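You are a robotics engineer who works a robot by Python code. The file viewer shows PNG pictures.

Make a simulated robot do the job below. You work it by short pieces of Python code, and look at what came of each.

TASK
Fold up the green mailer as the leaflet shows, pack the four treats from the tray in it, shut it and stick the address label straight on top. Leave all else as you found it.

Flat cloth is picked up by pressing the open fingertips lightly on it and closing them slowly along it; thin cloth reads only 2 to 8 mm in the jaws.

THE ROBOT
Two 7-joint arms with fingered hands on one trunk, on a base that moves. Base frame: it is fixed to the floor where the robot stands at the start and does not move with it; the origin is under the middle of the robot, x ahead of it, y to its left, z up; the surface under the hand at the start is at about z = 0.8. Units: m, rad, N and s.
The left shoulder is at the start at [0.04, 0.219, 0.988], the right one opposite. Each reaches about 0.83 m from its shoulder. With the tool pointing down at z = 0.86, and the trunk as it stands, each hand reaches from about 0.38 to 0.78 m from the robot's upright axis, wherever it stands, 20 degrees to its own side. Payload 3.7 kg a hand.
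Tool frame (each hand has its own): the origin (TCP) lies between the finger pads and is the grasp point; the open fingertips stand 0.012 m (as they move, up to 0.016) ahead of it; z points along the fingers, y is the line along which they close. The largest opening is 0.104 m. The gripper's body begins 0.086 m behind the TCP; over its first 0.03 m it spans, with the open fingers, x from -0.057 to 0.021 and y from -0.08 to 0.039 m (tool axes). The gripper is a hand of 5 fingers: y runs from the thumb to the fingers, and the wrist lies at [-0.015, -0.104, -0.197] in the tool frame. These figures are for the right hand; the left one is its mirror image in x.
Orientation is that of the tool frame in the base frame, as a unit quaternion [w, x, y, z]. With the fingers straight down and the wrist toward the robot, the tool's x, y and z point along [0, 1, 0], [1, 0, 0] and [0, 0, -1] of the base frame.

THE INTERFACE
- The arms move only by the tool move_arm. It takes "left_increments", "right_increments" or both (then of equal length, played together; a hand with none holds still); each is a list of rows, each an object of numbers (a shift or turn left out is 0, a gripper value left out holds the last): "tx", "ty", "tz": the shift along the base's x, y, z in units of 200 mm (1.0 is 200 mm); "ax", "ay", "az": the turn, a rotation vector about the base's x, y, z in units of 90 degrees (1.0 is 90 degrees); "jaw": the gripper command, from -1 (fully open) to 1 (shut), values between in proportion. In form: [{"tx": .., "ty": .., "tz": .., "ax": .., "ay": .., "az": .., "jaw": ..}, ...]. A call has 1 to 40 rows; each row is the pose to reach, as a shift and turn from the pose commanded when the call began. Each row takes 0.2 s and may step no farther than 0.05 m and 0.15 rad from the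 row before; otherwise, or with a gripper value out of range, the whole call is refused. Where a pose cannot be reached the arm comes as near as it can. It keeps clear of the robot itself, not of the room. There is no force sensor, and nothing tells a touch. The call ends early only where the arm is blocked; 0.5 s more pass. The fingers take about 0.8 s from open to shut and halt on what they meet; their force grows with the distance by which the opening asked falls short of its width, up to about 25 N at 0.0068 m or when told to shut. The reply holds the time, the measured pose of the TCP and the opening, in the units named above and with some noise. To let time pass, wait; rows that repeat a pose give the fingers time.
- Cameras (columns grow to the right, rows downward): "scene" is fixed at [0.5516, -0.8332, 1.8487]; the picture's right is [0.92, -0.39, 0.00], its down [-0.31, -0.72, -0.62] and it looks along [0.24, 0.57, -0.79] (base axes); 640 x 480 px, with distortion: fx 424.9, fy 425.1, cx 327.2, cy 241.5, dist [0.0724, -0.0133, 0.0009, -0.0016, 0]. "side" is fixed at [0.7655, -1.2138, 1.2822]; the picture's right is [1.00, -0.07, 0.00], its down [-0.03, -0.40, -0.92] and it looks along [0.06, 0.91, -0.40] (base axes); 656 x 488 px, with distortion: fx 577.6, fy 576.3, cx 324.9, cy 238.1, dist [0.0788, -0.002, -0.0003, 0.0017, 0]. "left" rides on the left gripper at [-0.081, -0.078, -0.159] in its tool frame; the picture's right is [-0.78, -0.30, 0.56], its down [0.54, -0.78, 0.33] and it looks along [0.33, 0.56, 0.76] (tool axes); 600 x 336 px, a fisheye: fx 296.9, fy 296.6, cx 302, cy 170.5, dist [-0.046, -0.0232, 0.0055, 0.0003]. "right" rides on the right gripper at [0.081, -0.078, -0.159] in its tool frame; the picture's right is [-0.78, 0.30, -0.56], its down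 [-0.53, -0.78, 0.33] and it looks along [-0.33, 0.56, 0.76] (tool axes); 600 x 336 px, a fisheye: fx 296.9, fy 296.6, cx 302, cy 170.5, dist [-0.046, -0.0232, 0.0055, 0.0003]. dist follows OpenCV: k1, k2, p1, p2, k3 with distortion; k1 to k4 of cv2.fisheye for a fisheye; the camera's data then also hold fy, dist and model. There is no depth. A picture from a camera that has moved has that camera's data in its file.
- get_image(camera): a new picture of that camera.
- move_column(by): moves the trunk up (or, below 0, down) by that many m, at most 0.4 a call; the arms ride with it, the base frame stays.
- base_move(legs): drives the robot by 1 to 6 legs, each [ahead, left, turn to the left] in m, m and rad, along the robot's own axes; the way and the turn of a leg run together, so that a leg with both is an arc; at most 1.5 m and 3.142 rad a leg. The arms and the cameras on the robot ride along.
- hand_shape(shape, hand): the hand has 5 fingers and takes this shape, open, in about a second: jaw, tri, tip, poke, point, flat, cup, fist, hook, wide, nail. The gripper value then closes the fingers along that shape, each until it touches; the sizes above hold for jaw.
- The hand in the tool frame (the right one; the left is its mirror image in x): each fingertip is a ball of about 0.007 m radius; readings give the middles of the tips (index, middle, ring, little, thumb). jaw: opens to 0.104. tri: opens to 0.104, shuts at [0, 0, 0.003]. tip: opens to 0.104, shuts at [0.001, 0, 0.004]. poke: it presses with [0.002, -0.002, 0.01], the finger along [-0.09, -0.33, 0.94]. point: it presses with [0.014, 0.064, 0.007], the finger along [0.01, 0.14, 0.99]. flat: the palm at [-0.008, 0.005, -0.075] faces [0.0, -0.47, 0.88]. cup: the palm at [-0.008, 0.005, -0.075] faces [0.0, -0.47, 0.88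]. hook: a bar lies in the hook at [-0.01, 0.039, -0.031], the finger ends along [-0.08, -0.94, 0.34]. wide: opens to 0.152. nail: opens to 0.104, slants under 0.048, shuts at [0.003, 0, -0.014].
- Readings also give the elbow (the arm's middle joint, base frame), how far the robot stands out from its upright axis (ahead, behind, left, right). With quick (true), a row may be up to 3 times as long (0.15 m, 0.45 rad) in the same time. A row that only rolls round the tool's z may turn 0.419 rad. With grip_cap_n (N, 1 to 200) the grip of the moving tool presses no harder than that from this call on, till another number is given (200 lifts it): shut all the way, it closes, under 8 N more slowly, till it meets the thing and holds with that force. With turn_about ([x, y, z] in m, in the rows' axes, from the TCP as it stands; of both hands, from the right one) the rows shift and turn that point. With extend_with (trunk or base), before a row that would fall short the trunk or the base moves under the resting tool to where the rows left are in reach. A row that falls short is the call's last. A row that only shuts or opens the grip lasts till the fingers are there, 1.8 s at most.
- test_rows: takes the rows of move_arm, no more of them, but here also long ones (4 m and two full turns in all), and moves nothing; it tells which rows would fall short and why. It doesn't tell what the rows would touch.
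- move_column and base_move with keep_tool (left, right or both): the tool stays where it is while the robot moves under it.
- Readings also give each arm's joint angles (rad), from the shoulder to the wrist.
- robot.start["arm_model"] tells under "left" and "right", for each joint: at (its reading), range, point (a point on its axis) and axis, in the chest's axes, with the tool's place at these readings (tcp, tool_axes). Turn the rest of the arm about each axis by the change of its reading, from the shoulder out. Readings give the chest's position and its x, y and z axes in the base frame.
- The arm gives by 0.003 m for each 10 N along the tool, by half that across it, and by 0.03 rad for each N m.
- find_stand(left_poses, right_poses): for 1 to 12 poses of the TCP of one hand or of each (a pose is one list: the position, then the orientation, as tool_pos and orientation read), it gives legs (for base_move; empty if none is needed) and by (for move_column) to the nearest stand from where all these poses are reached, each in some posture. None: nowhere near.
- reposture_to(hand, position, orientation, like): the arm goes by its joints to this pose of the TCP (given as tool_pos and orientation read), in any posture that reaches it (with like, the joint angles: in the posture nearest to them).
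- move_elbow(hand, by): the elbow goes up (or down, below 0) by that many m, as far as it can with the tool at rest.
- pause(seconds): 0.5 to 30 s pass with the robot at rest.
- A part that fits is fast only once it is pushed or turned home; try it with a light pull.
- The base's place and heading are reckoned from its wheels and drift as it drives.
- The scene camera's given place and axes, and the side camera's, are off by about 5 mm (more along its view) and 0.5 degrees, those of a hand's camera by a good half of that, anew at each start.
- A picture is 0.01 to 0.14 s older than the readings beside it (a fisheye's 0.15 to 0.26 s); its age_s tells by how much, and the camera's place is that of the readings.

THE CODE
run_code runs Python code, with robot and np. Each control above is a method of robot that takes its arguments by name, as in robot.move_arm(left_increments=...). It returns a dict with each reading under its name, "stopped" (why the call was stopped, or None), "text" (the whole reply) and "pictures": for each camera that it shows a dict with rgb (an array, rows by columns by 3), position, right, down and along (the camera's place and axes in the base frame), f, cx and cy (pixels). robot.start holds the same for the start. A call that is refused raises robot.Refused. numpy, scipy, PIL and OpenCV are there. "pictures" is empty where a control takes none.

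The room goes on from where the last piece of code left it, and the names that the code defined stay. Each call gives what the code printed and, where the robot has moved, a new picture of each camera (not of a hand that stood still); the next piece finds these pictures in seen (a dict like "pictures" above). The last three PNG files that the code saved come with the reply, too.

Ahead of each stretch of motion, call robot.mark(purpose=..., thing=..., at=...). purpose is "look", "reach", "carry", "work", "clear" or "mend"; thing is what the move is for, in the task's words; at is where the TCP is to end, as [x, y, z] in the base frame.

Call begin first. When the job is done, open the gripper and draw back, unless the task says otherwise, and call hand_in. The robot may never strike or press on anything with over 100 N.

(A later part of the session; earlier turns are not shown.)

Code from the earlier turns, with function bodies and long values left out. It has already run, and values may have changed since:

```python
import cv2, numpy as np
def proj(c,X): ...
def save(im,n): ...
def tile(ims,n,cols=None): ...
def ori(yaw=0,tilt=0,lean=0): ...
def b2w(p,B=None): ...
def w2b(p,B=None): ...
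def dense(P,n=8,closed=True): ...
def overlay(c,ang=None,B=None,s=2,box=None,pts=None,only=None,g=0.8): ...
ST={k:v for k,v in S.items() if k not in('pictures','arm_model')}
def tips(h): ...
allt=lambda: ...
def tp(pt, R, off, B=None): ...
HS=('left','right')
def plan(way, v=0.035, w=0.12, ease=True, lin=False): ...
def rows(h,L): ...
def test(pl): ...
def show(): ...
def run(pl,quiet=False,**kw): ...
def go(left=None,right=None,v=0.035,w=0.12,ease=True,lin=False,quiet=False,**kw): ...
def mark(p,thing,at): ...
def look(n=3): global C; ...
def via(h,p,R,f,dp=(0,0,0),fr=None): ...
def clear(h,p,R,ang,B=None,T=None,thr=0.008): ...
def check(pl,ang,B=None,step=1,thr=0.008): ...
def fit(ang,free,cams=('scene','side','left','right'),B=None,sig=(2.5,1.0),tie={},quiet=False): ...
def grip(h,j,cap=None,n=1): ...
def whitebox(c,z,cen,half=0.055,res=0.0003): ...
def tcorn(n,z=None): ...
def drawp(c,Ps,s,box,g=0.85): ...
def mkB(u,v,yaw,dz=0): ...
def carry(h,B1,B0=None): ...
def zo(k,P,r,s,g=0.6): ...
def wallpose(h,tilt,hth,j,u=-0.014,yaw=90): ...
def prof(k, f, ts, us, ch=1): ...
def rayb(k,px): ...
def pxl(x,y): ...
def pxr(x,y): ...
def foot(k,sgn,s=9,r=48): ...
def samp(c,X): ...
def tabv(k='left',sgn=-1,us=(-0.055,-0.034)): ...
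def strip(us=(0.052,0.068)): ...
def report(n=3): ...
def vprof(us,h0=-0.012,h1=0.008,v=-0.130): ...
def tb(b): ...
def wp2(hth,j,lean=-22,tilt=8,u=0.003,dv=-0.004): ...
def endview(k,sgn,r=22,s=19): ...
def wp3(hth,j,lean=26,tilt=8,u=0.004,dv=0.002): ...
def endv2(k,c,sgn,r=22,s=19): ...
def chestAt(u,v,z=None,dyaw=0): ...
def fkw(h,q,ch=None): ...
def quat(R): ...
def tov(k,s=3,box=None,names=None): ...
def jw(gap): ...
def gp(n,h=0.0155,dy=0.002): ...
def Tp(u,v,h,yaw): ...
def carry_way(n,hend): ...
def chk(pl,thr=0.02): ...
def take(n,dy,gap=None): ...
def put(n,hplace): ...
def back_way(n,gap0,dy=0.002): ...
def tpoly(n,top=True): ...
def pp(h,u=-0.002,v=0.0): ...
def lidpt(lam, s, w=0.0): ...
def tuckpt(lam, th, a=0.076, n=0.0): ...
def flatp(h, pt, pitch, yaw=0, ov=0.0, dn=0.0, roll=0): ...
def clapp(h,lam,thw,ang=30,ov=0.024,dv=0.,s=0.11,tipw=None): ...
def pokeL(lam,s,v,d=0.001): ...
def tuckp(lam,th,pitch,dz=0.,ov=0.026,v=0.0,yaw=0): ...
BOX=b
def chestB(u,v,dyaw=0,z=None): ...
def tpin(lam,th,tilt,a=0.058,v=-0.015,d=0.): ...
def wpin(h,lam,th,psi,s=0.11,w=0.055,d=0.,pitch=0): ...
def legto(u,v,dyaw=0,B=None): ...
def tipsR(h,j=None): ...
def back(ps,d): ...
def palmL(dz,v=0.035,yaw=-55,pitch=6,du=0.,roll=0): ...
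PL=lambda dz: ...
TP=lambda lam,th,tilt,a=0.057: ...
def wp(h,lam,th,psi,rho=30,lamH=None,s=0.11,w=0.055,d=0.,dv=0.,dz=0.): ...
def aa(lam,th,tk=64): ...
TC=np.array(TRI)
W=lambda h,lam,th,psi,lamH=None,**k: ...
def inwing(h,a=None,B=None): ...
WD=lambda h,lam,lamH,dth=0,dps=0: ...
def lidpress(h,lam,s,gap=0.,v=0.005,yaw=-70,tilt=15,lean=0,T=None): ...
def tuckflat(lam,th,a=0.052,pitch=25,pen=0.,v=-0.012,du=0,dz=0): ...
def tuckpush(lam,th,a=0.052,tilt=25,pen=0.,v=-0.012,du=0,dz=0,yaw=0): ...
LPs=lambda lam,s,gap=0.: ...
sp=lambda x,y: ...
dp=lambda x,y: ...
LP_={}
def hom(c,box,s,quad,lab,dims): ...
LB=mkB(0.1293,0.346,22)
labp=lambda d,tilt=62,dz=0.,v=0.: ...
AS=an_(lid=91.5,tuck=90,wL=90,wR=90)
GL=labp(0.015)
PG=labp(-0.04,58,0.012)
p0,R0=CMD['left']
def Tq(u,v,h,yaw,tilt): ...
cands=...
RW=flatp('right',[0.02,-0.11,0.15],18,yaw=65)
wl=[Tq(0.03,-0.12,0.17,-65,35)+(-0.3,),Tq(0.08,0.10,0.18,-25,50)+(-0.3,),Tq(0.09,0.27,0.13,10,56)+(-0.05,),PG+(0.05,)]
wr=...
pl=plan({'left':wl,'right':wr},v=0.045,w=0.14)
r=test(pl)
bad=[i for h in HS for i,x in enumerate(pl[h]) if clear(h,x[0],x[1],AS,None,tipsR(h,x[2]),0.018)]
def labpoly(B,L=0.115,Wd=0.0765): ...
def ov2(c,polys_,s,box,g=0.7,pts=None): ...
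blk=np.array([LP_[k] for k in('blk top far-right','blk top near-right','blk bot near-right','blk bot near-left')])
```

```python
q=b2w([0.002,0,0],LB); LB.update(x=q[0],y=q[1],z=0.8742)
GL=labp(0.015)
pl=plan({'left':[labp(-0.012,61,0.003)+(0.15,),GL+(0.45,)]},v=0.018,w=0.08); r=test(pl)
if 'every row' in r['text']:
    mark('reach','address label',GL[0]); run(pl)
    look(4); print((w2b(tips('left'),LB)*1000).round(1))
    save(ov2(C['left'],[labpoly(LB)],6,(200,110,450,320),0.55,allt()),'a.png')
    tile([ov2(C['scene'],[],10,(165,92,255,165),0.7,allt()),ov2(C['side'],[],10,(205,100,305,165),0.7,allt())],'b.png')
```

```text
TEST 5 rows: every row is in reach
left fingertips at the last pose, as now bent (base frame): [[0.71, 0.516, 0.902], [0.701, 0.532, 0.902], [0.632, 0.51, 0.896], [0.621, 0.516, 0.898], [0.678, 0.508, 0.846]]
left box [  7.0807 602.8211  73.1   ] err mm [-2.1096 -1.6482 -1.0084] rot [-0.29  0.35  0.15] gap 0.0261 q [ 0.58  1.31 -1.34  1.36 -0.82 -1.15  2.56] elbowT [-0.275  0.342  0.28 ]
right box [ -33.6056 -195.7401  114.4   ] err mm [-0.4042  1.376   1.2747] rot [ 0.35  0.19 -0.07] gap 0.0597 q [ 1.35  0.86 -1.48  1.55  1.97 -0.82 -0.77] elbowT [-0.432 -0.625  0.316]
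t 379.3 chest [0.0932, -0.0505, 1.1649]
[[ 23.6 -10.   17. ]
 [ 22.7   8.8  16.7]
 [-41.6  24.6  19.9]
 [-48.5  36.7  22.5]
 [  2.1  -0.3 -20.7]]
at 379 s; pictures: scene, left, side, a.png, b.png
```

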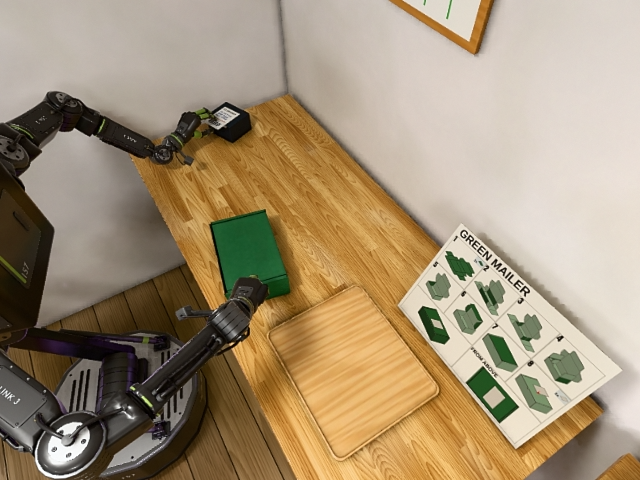

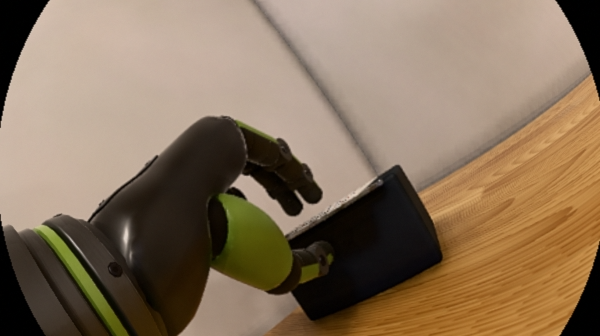

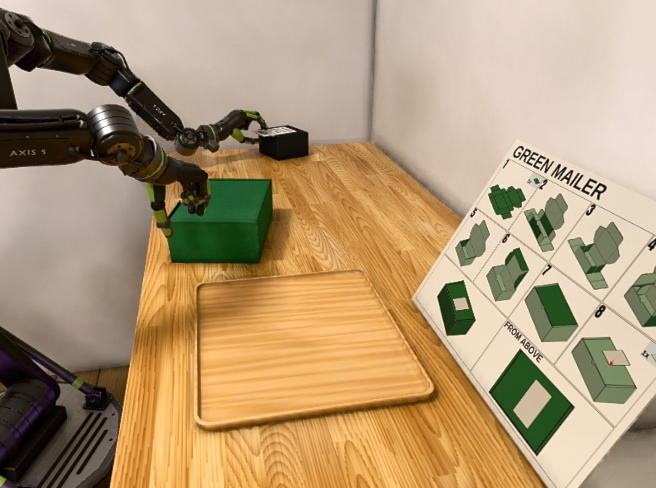

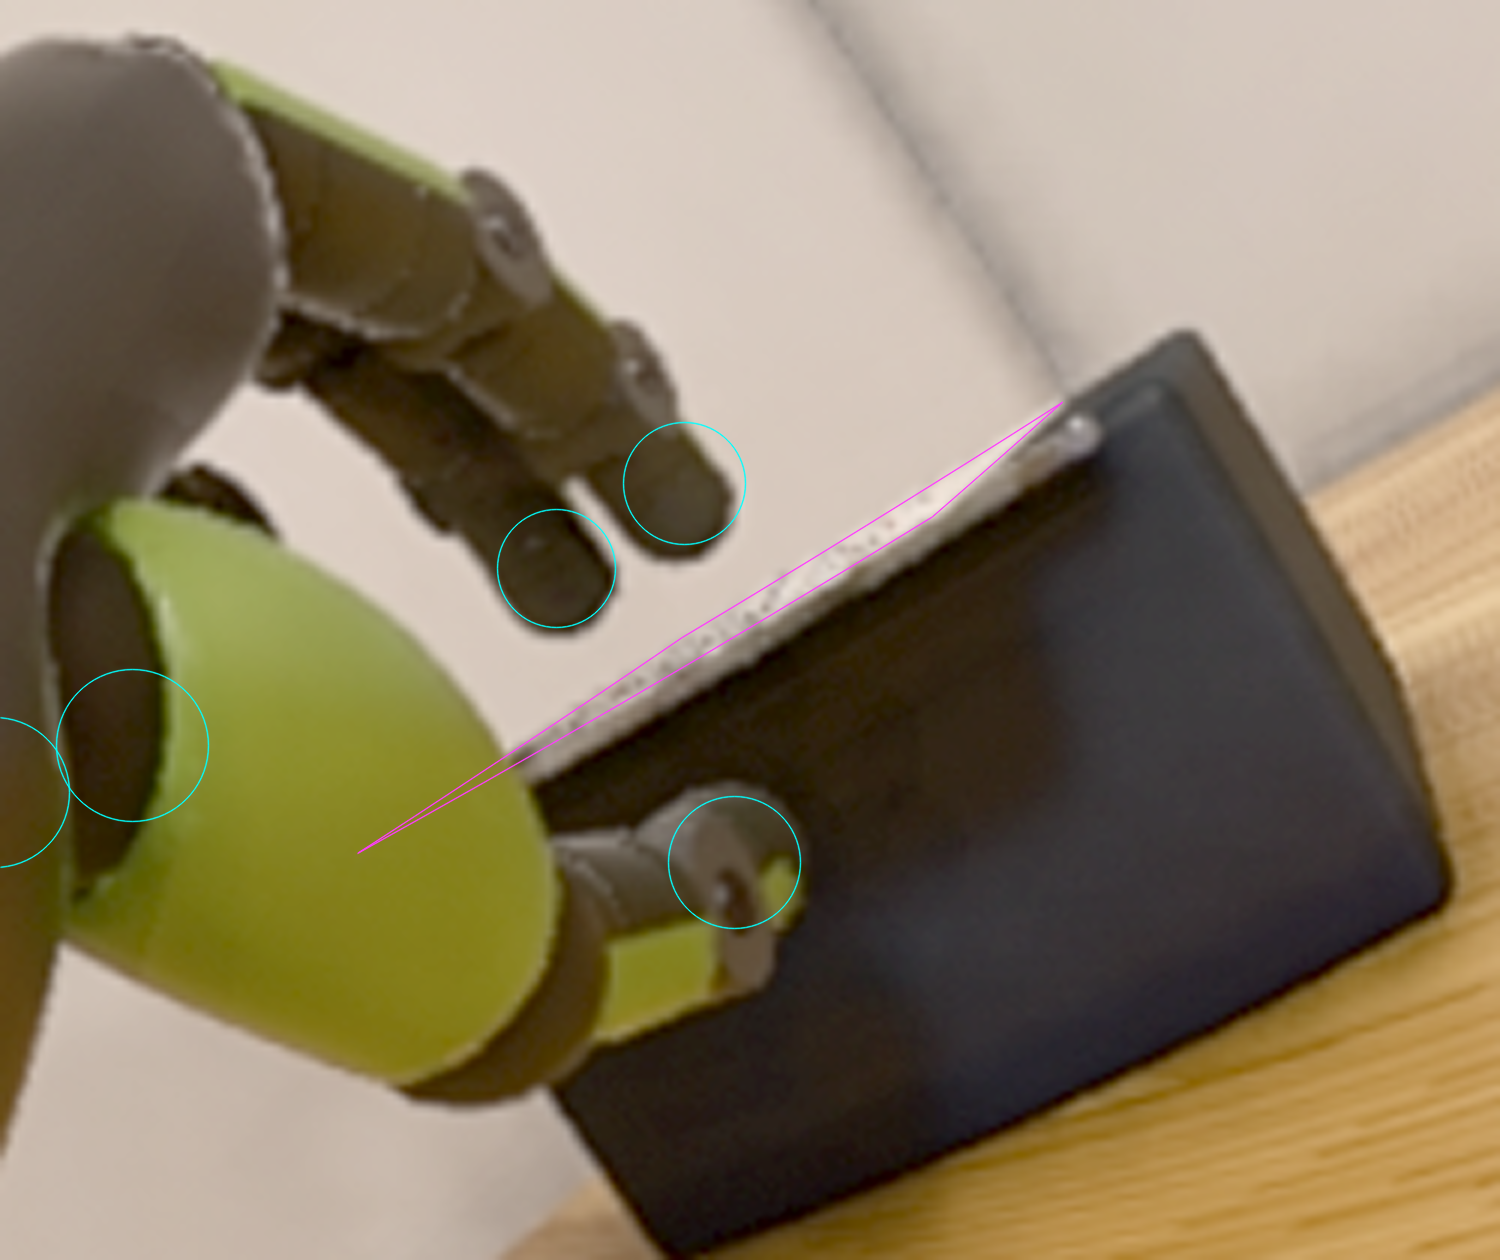

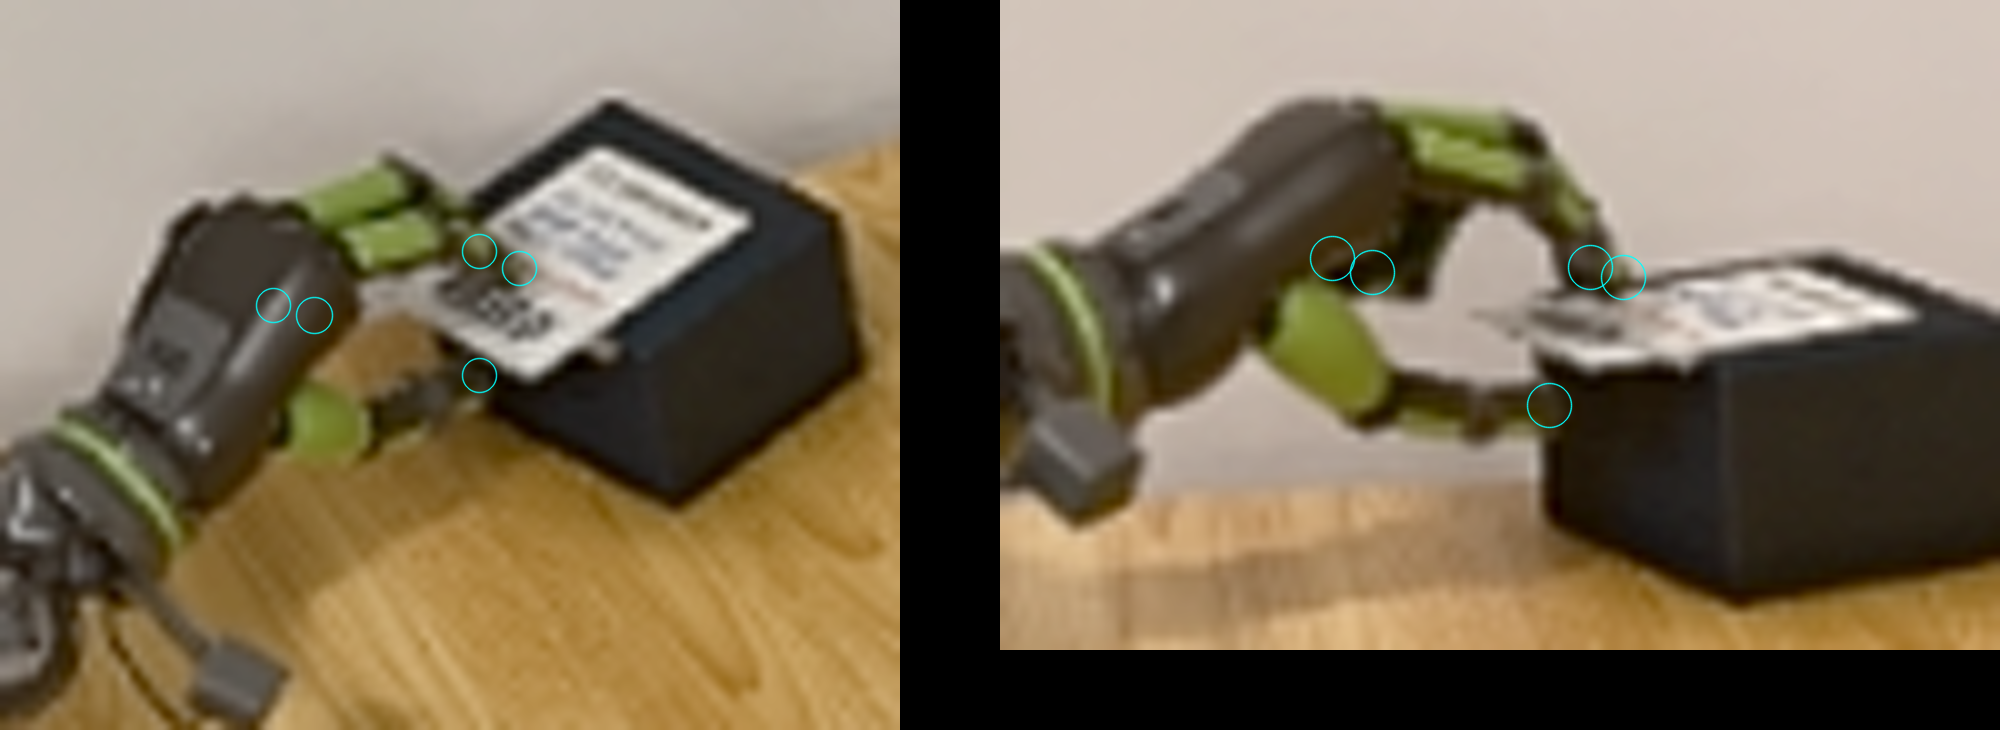

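```python
GL=labp(0.018,62,0.001)
mark('reach','address label',GL[0])
go(left=[GL+(0.55,)],v=0.01,quiet=True)
grip('left',1.0,cap=8.5); show(); print(np.array(ST['left_fingertips'])[[0,1,4]]); print((w2b(tips('left'),LB)*1000).round(1))
look(4)
save(ov2(C['left'],[],6,(200,110,450,320),0.55,allt()),'a.png')
tile([ov2(C['scene'],[],10,(165,92,255,165),0.7),ov2(C['side'],[],10,(205,100,305,165),0.7)],'b.png')
```

```text
left gap 0.0009
left box [  8.6271 606.151   77.3   ] err mm [-3.0262 -0.031   2.1916] rot [-0.31  0.08  0.17] gap 0.0009 q [ 0.59  1.31 -1.34  1.35 -0.82 -1.14  2.56] elbowT [-0.275  0.342  0.28 ]
right box [ -33.7053 -195.7478  114.4   ] err mm [-0.5039  1.3682  1.2747] rot [ 0.35  0.19 -0.07] gap 0.0597 q [ 1.35  0.86 -1.49  1.55  1.97 -0.82 -0.77] elbowT [-0.432 -0.625  0.316]
t 381.2 chest [0.093, -0.0507, 1.1649]
[[-0.0102  0.0061  0.0041]
 [ 0.0087  0.0068  0.0035]
 [ 0.0002 -0.0084  0.0028]]
[[ 19.4  -8.5   8.1]
 [ 19.1  10.4   8.9]
 [-40.7  27.8  25.4]
 [-47.3  38.6  27.2]
 [ 11.3   1.9  -4.1]]
at 381 s; pictures: scene, left, side, a.png, b.png
```

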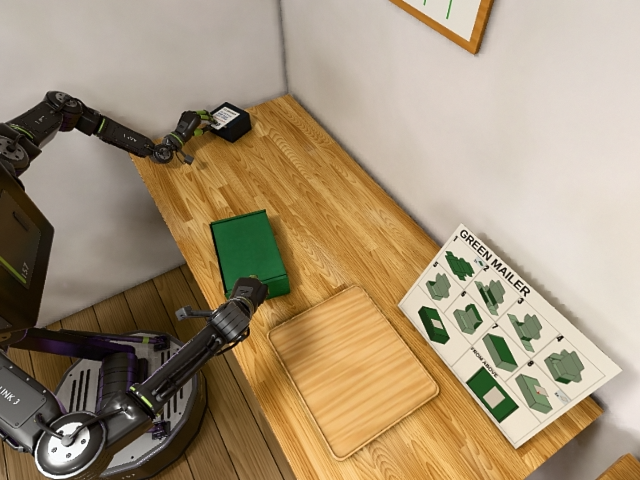

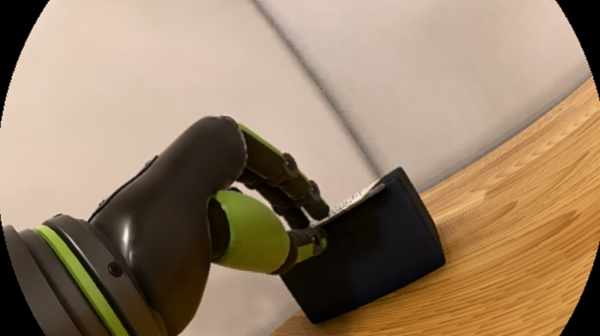

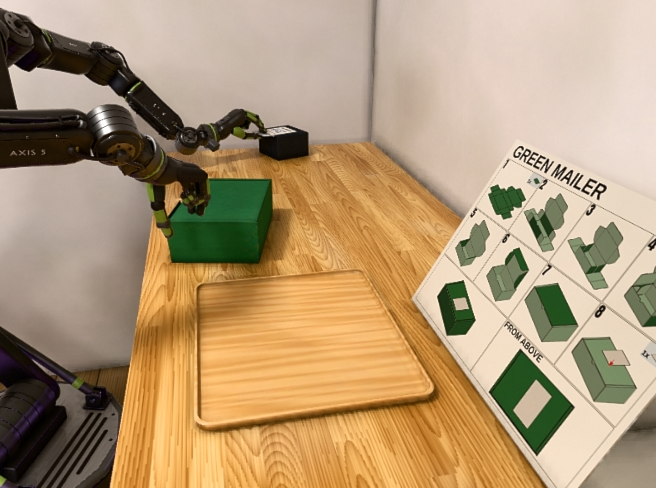

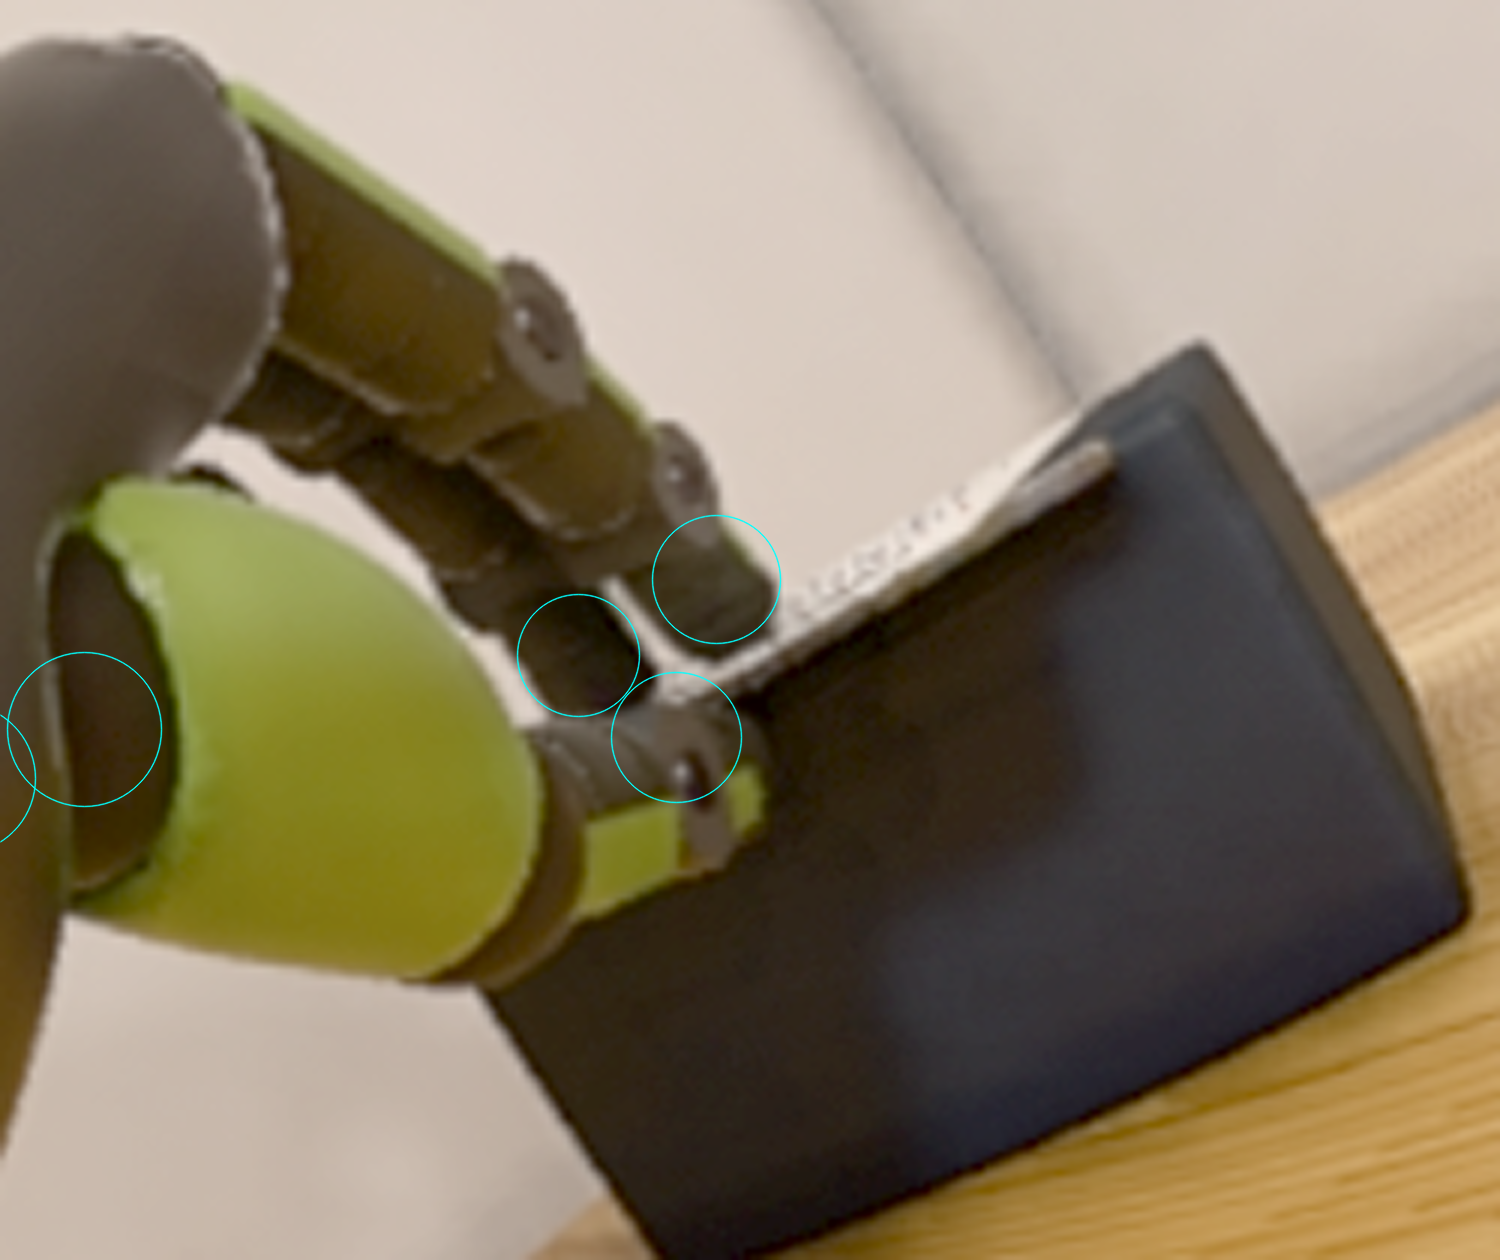

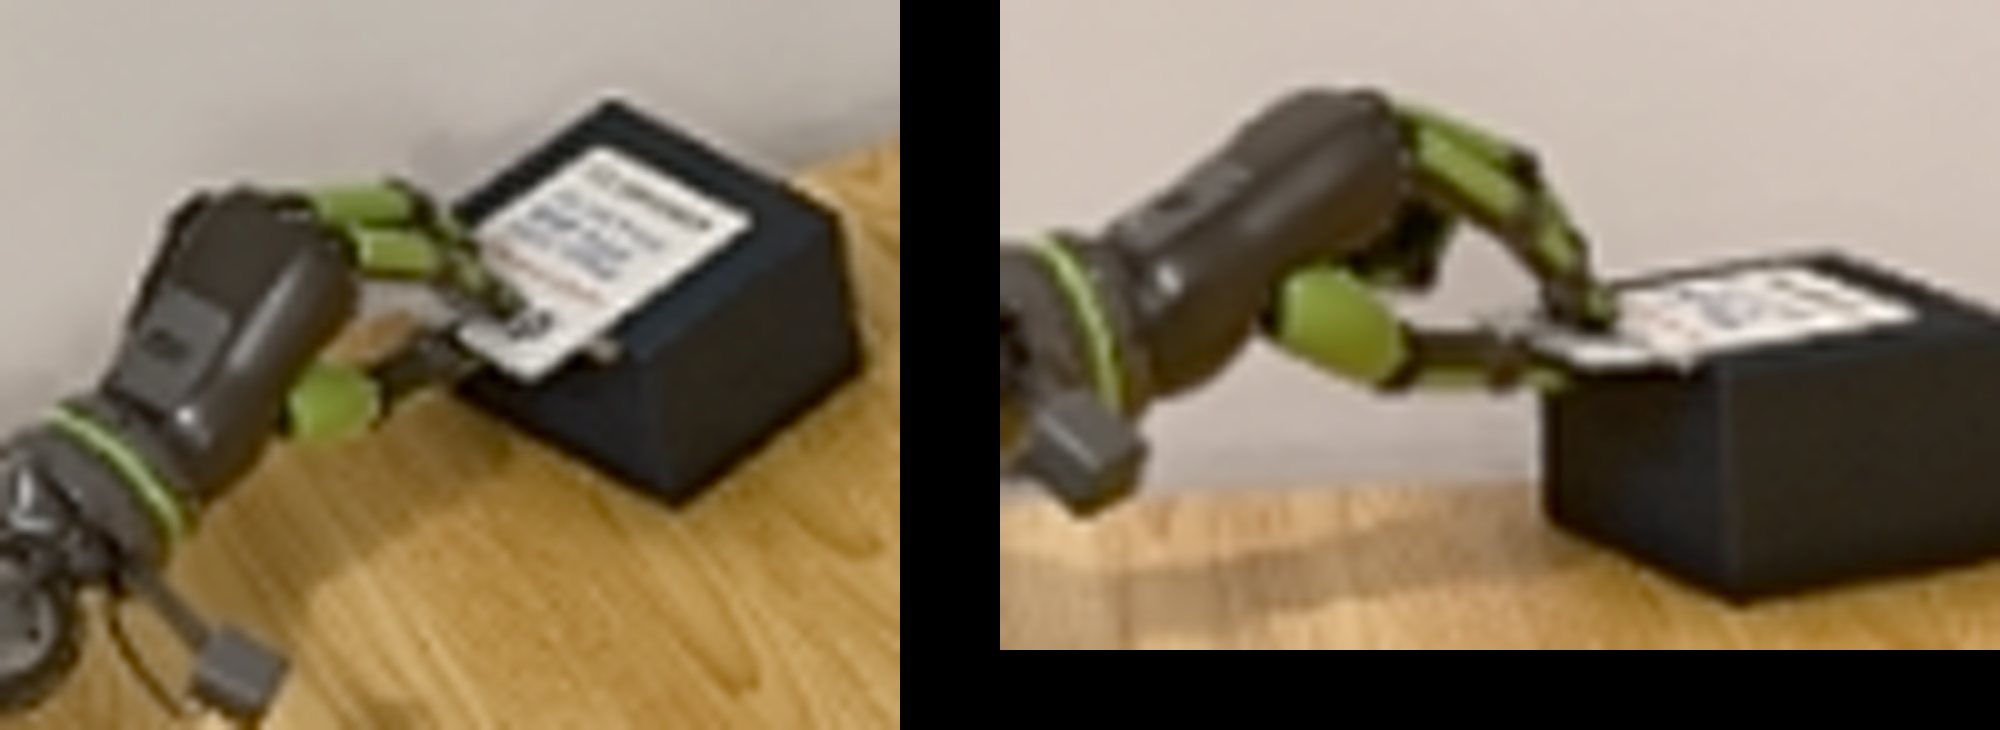

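```python
mark('carry','address label',labp(0.029,62,0.028)[0])
go(left=[labp(0.029,62,0.028)],v=0.007); print(np.array(ST['left_fingertips'])[[0,1,4]])
look(4)
save(ov2(C['left'],[],6,(200,110,450,320),0.55,allt()),'a.png')
tile([ov2(C['scene'],[],10,(165,85,255,158),0.7),ov2(C['side'],[],10,(210,95,310,165),0.7)],'b.png')
```

```text
left box [ 18.8682 612.4644 103.2   ] err mm [-1.816   0.0022  1.0916] rot [-0.23  0.26  0.27] gap 0.0007 q [ 0.62  1.35 -1.31  1.38 -0.79 -1.09  2.51] elbowT [-0.275  0.345  0.293]
right box [ -33.6133 -195.6404  114.4   ] err mm [-0.4119  1.4757  1.2747] rot [ 0.35  0.19 -0.07] gap 0.0597 q [ 1.35  0.86 -1.48  1.55  1.97 -0.82 -0.77] elbowT [-0.432 -0.625  0.316]
t 382.9 chest [0.0932, -0.0505, 1.1649]
[[-0.0085  0.005   0.0039]
 [ 0.0089  0.0052  0.0028]
 [-0.0001 -0.0057  0.0022]]
at 383 s; pictures: scene, left, side, a.png, b.png
```

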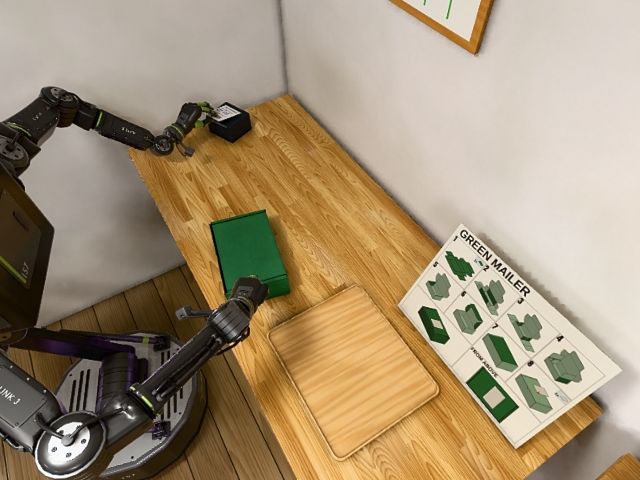

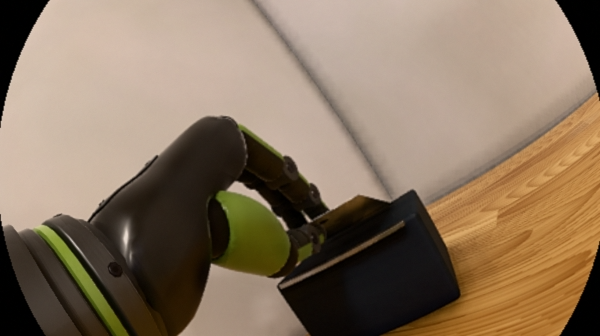

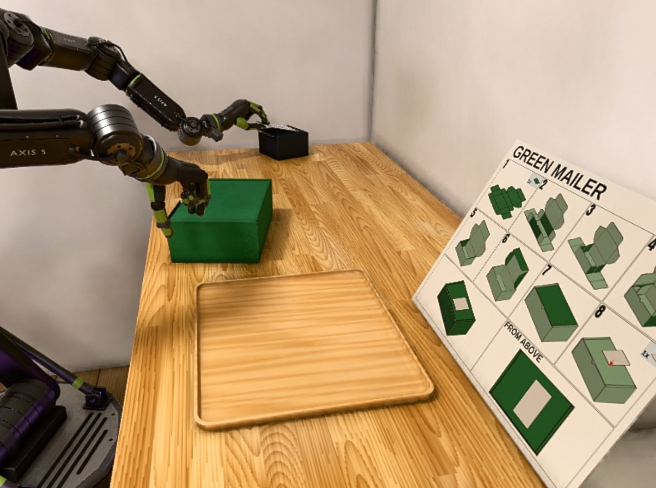

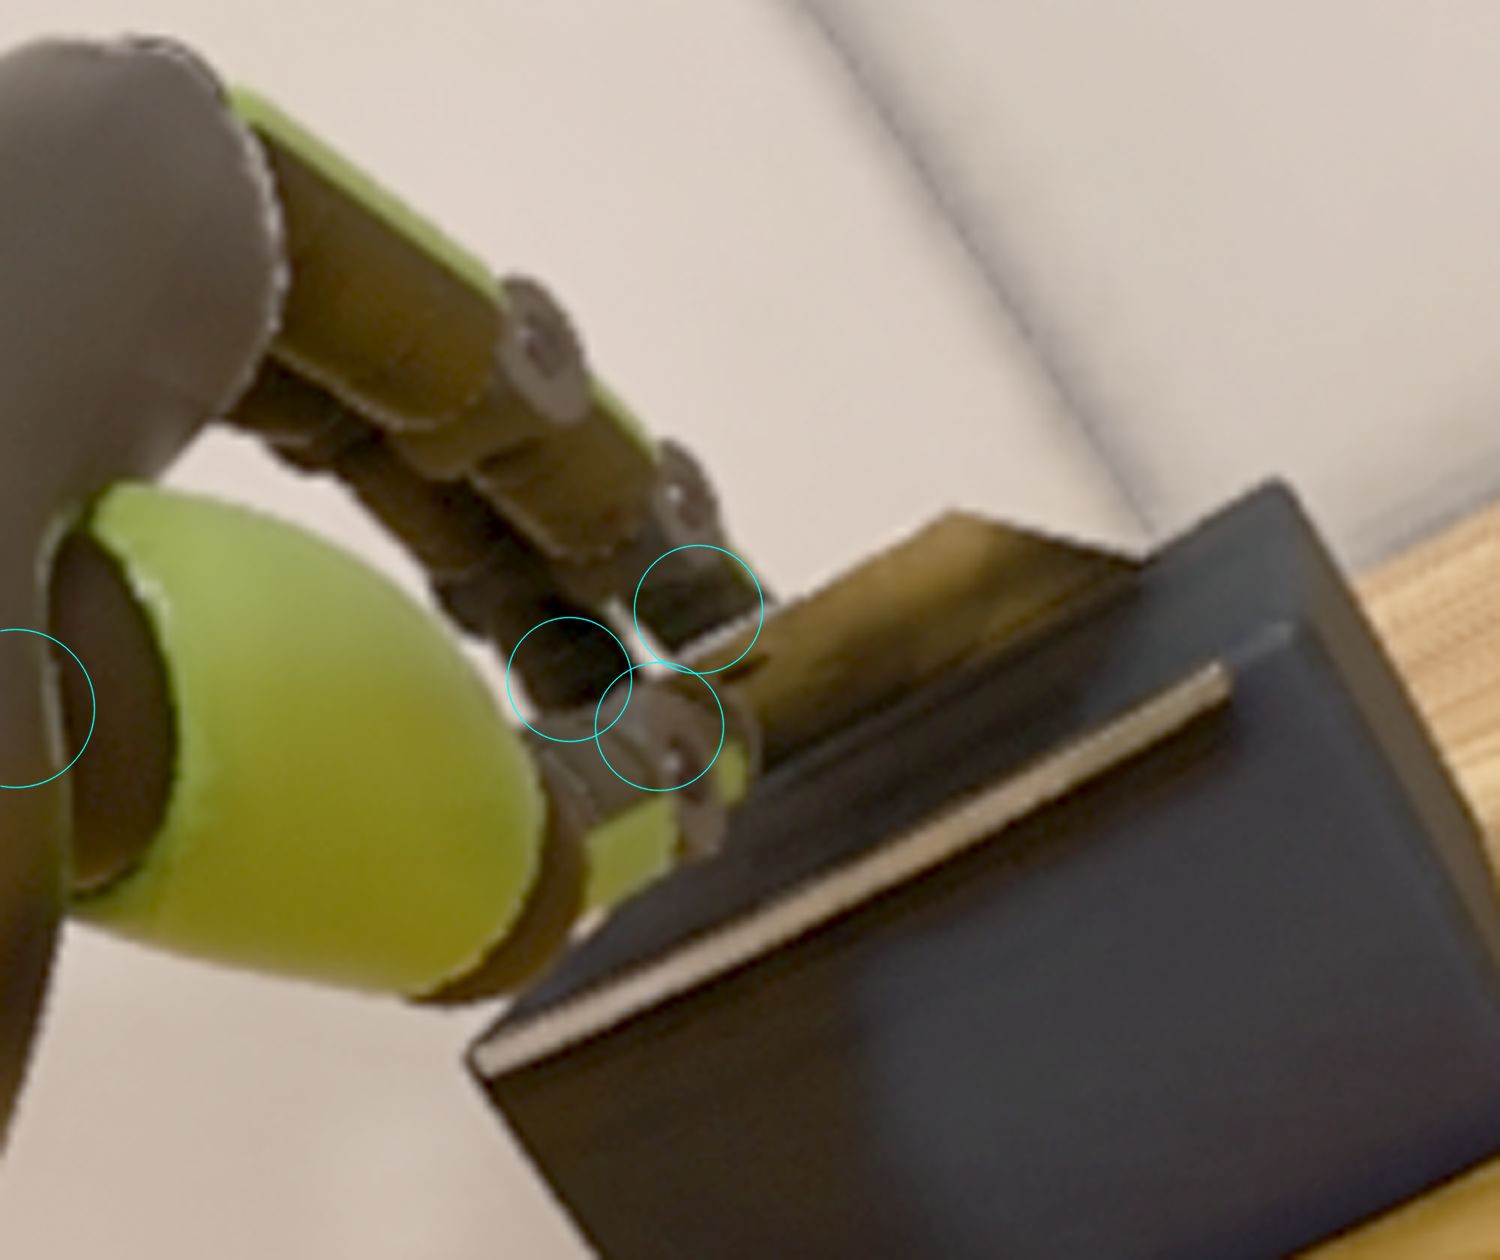

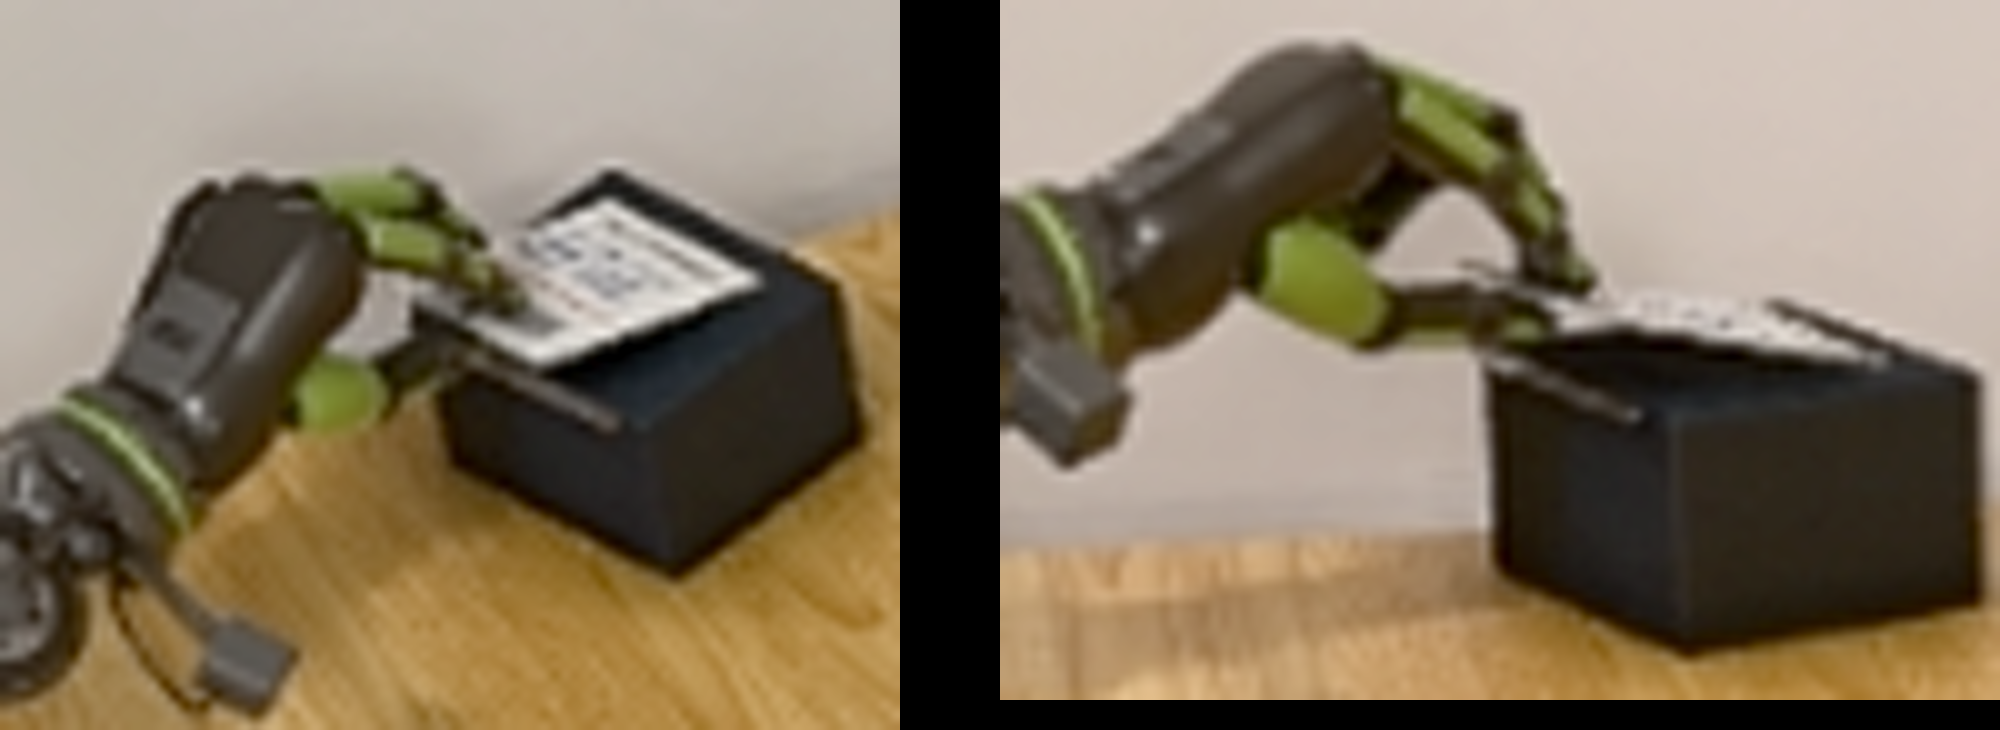

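```python
look(4); a,b=fit(AS,['u','v','yaw'],('scene','side','right'))
BOX.update(b)
place=lambda hp,tilt=66,u=-0.040,v=-0.0195,yaw=0:tp([u,v,0.0845+hp],ori(yaw,tilt),[0,0,0.003])
wl=[labp(0.025,64,0.075),Tq(0.10,0.26,0.185,15,66),Tq(0.02,0.02,0.19,0,67),place(0.085,67)]
pl=plan({'left':wl},v=0.035,w=0.1); check(pl,AS,thr=0.025,step=3); r=test(pl)
r=robot.test_rows(left_increments=rows('left',pl['left']+[place(0.04,68)+(1,),place(0.02,68)+(1,),place(0.03,68,-0.10)+(1,)])); print(r['text'][:300])
for t in(62,66,70,74):
    for hp in(0.02,0.025,0.03): print(t,hp,clear('left',*place(hp,t),AS,None,TC,0.015))
```

```text
cost 49 {} T mm [  -1.3 -237.7    0. ] yaw -12.66 pitch 0.0 roll 0.0
0 cam/f0 558  l:[]
3 cam/f0 511  l:[]
6 cam/f0 431  l:[]
9 cam/f0 358  l:[]
12 cam/f0 291  l:[]
15 cam/f0 232  l:[]
18 f0/f0 163  l:[]
20 f0/f0 113  l:[]
TEST 21 rows: every row is in reach
left fingertips at the last pose, as now bent (base frame): [[0.594, -0.113, 0.976], [0.594, -0.096, 0.976], [0.529, -0.076, 0.994], [0.524, -0.063, 0.995], [0.588, -0.105, 0.966]]
every row is in reach
left fingertips at the last pose, as now bent (base frame): [[0.534, -0.109, 0.921], [0.534, -0.092, 0.921], [0.469, -0.071, 0.938], [0.464, -0.059, 0.939], [0.528, -0.101, 0.911]]
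62 0.02 ['F-th 11', 'lid-th 3', 'tuck-th 8']
62 0.025 ['lid-th 8', 'tuck-th 13']
62 0.03 ['lid-th 13']
66 0.02 ['F-th 8', 'lid-th 3', 'tuck-th 6']
66 0.025 ['F-th 13', 'lid-th 8', 'tuck-th 11']
66 0.03 ['lid-th 13']
70 0.02 ['F-th 5', 'lid-th 3', 'tuck-th 4']
70 0.025 ['F-th 10', 'lid-th 8', 'tuck-th 9']
70 0.03 ['F-th 15', 'lid-th 13', 'tuck-th 13']
74 0.02 ['F-th 2', 'lid-th 1', 'tuck-th 1']
74 0.025 ['F-th 7', 'lid-th 6', 'tuck-th 6']
74 0.03 ['F-th 12', 'lid-th 11', 'tuck-th 11']
at 383 s; pictures: scene, side
```

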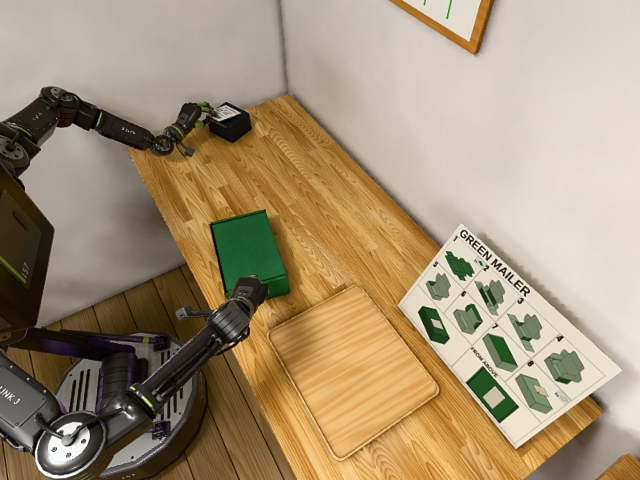

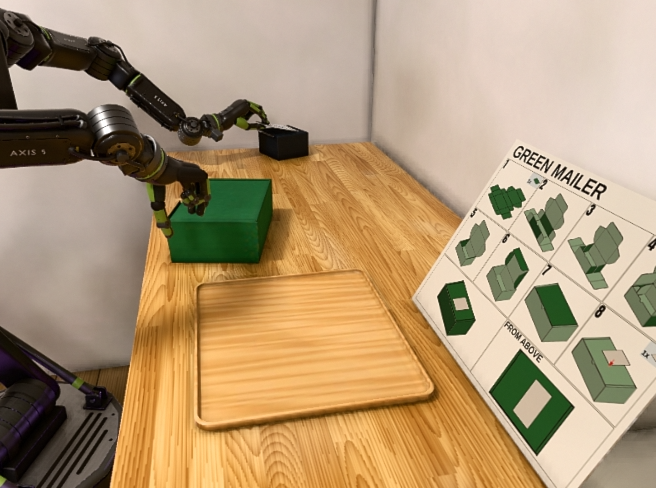

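```python
mark('carry','address label',place(0.022)[0])
go(left=[labp(0.030,64,0.06),labp(0.015,66,0.10,-0.01)],v=0.018,w=0.08); print(np.array(ST['left_fingertips'])[[0,1,4]])
look(4)
save(ov2(C['left'],[],6,(200,110,450,320),0.55,allt()),'a.png')
tile([ov2(C['scene'],[],10,(160,72,250,150),0.7),ov2(C['side'],[],10,(205,70,305,150),0.7)],'b.png')
```

```text
left box [ 14.9049 596.3197 174.3   ] err mm [-2.0884 -1.666   0.3798] rot [-0.18  0.52  0.02] gap 0.0006 q [ 0.65  1.48 -1.25  1.59 -0.75 -1.14  2.39] elbowT [-0.294  0.361  0.326]
right box [ -33.7385 -193.8309  114.4   ] err mm [-0.5001  1.3696  1.2747] rot [ 0.35  0.19 -0.07] gap 0.0597 q [ 1.35  0.86 -1.48  1.55  1.97 -0.82 -0.77] elbowT [-0.432 -0.625  0.316]
t 384.4 chest [0.093, -0.0506, 1.1649]
[[-0.0081  0.004   0.0038]
 [ 0.0091  0.0061  0.003 ]
 [-0.0001 -0.0057  0.0022]]
at 384 s; pictures: scene, left, side, a.png, b.png
```

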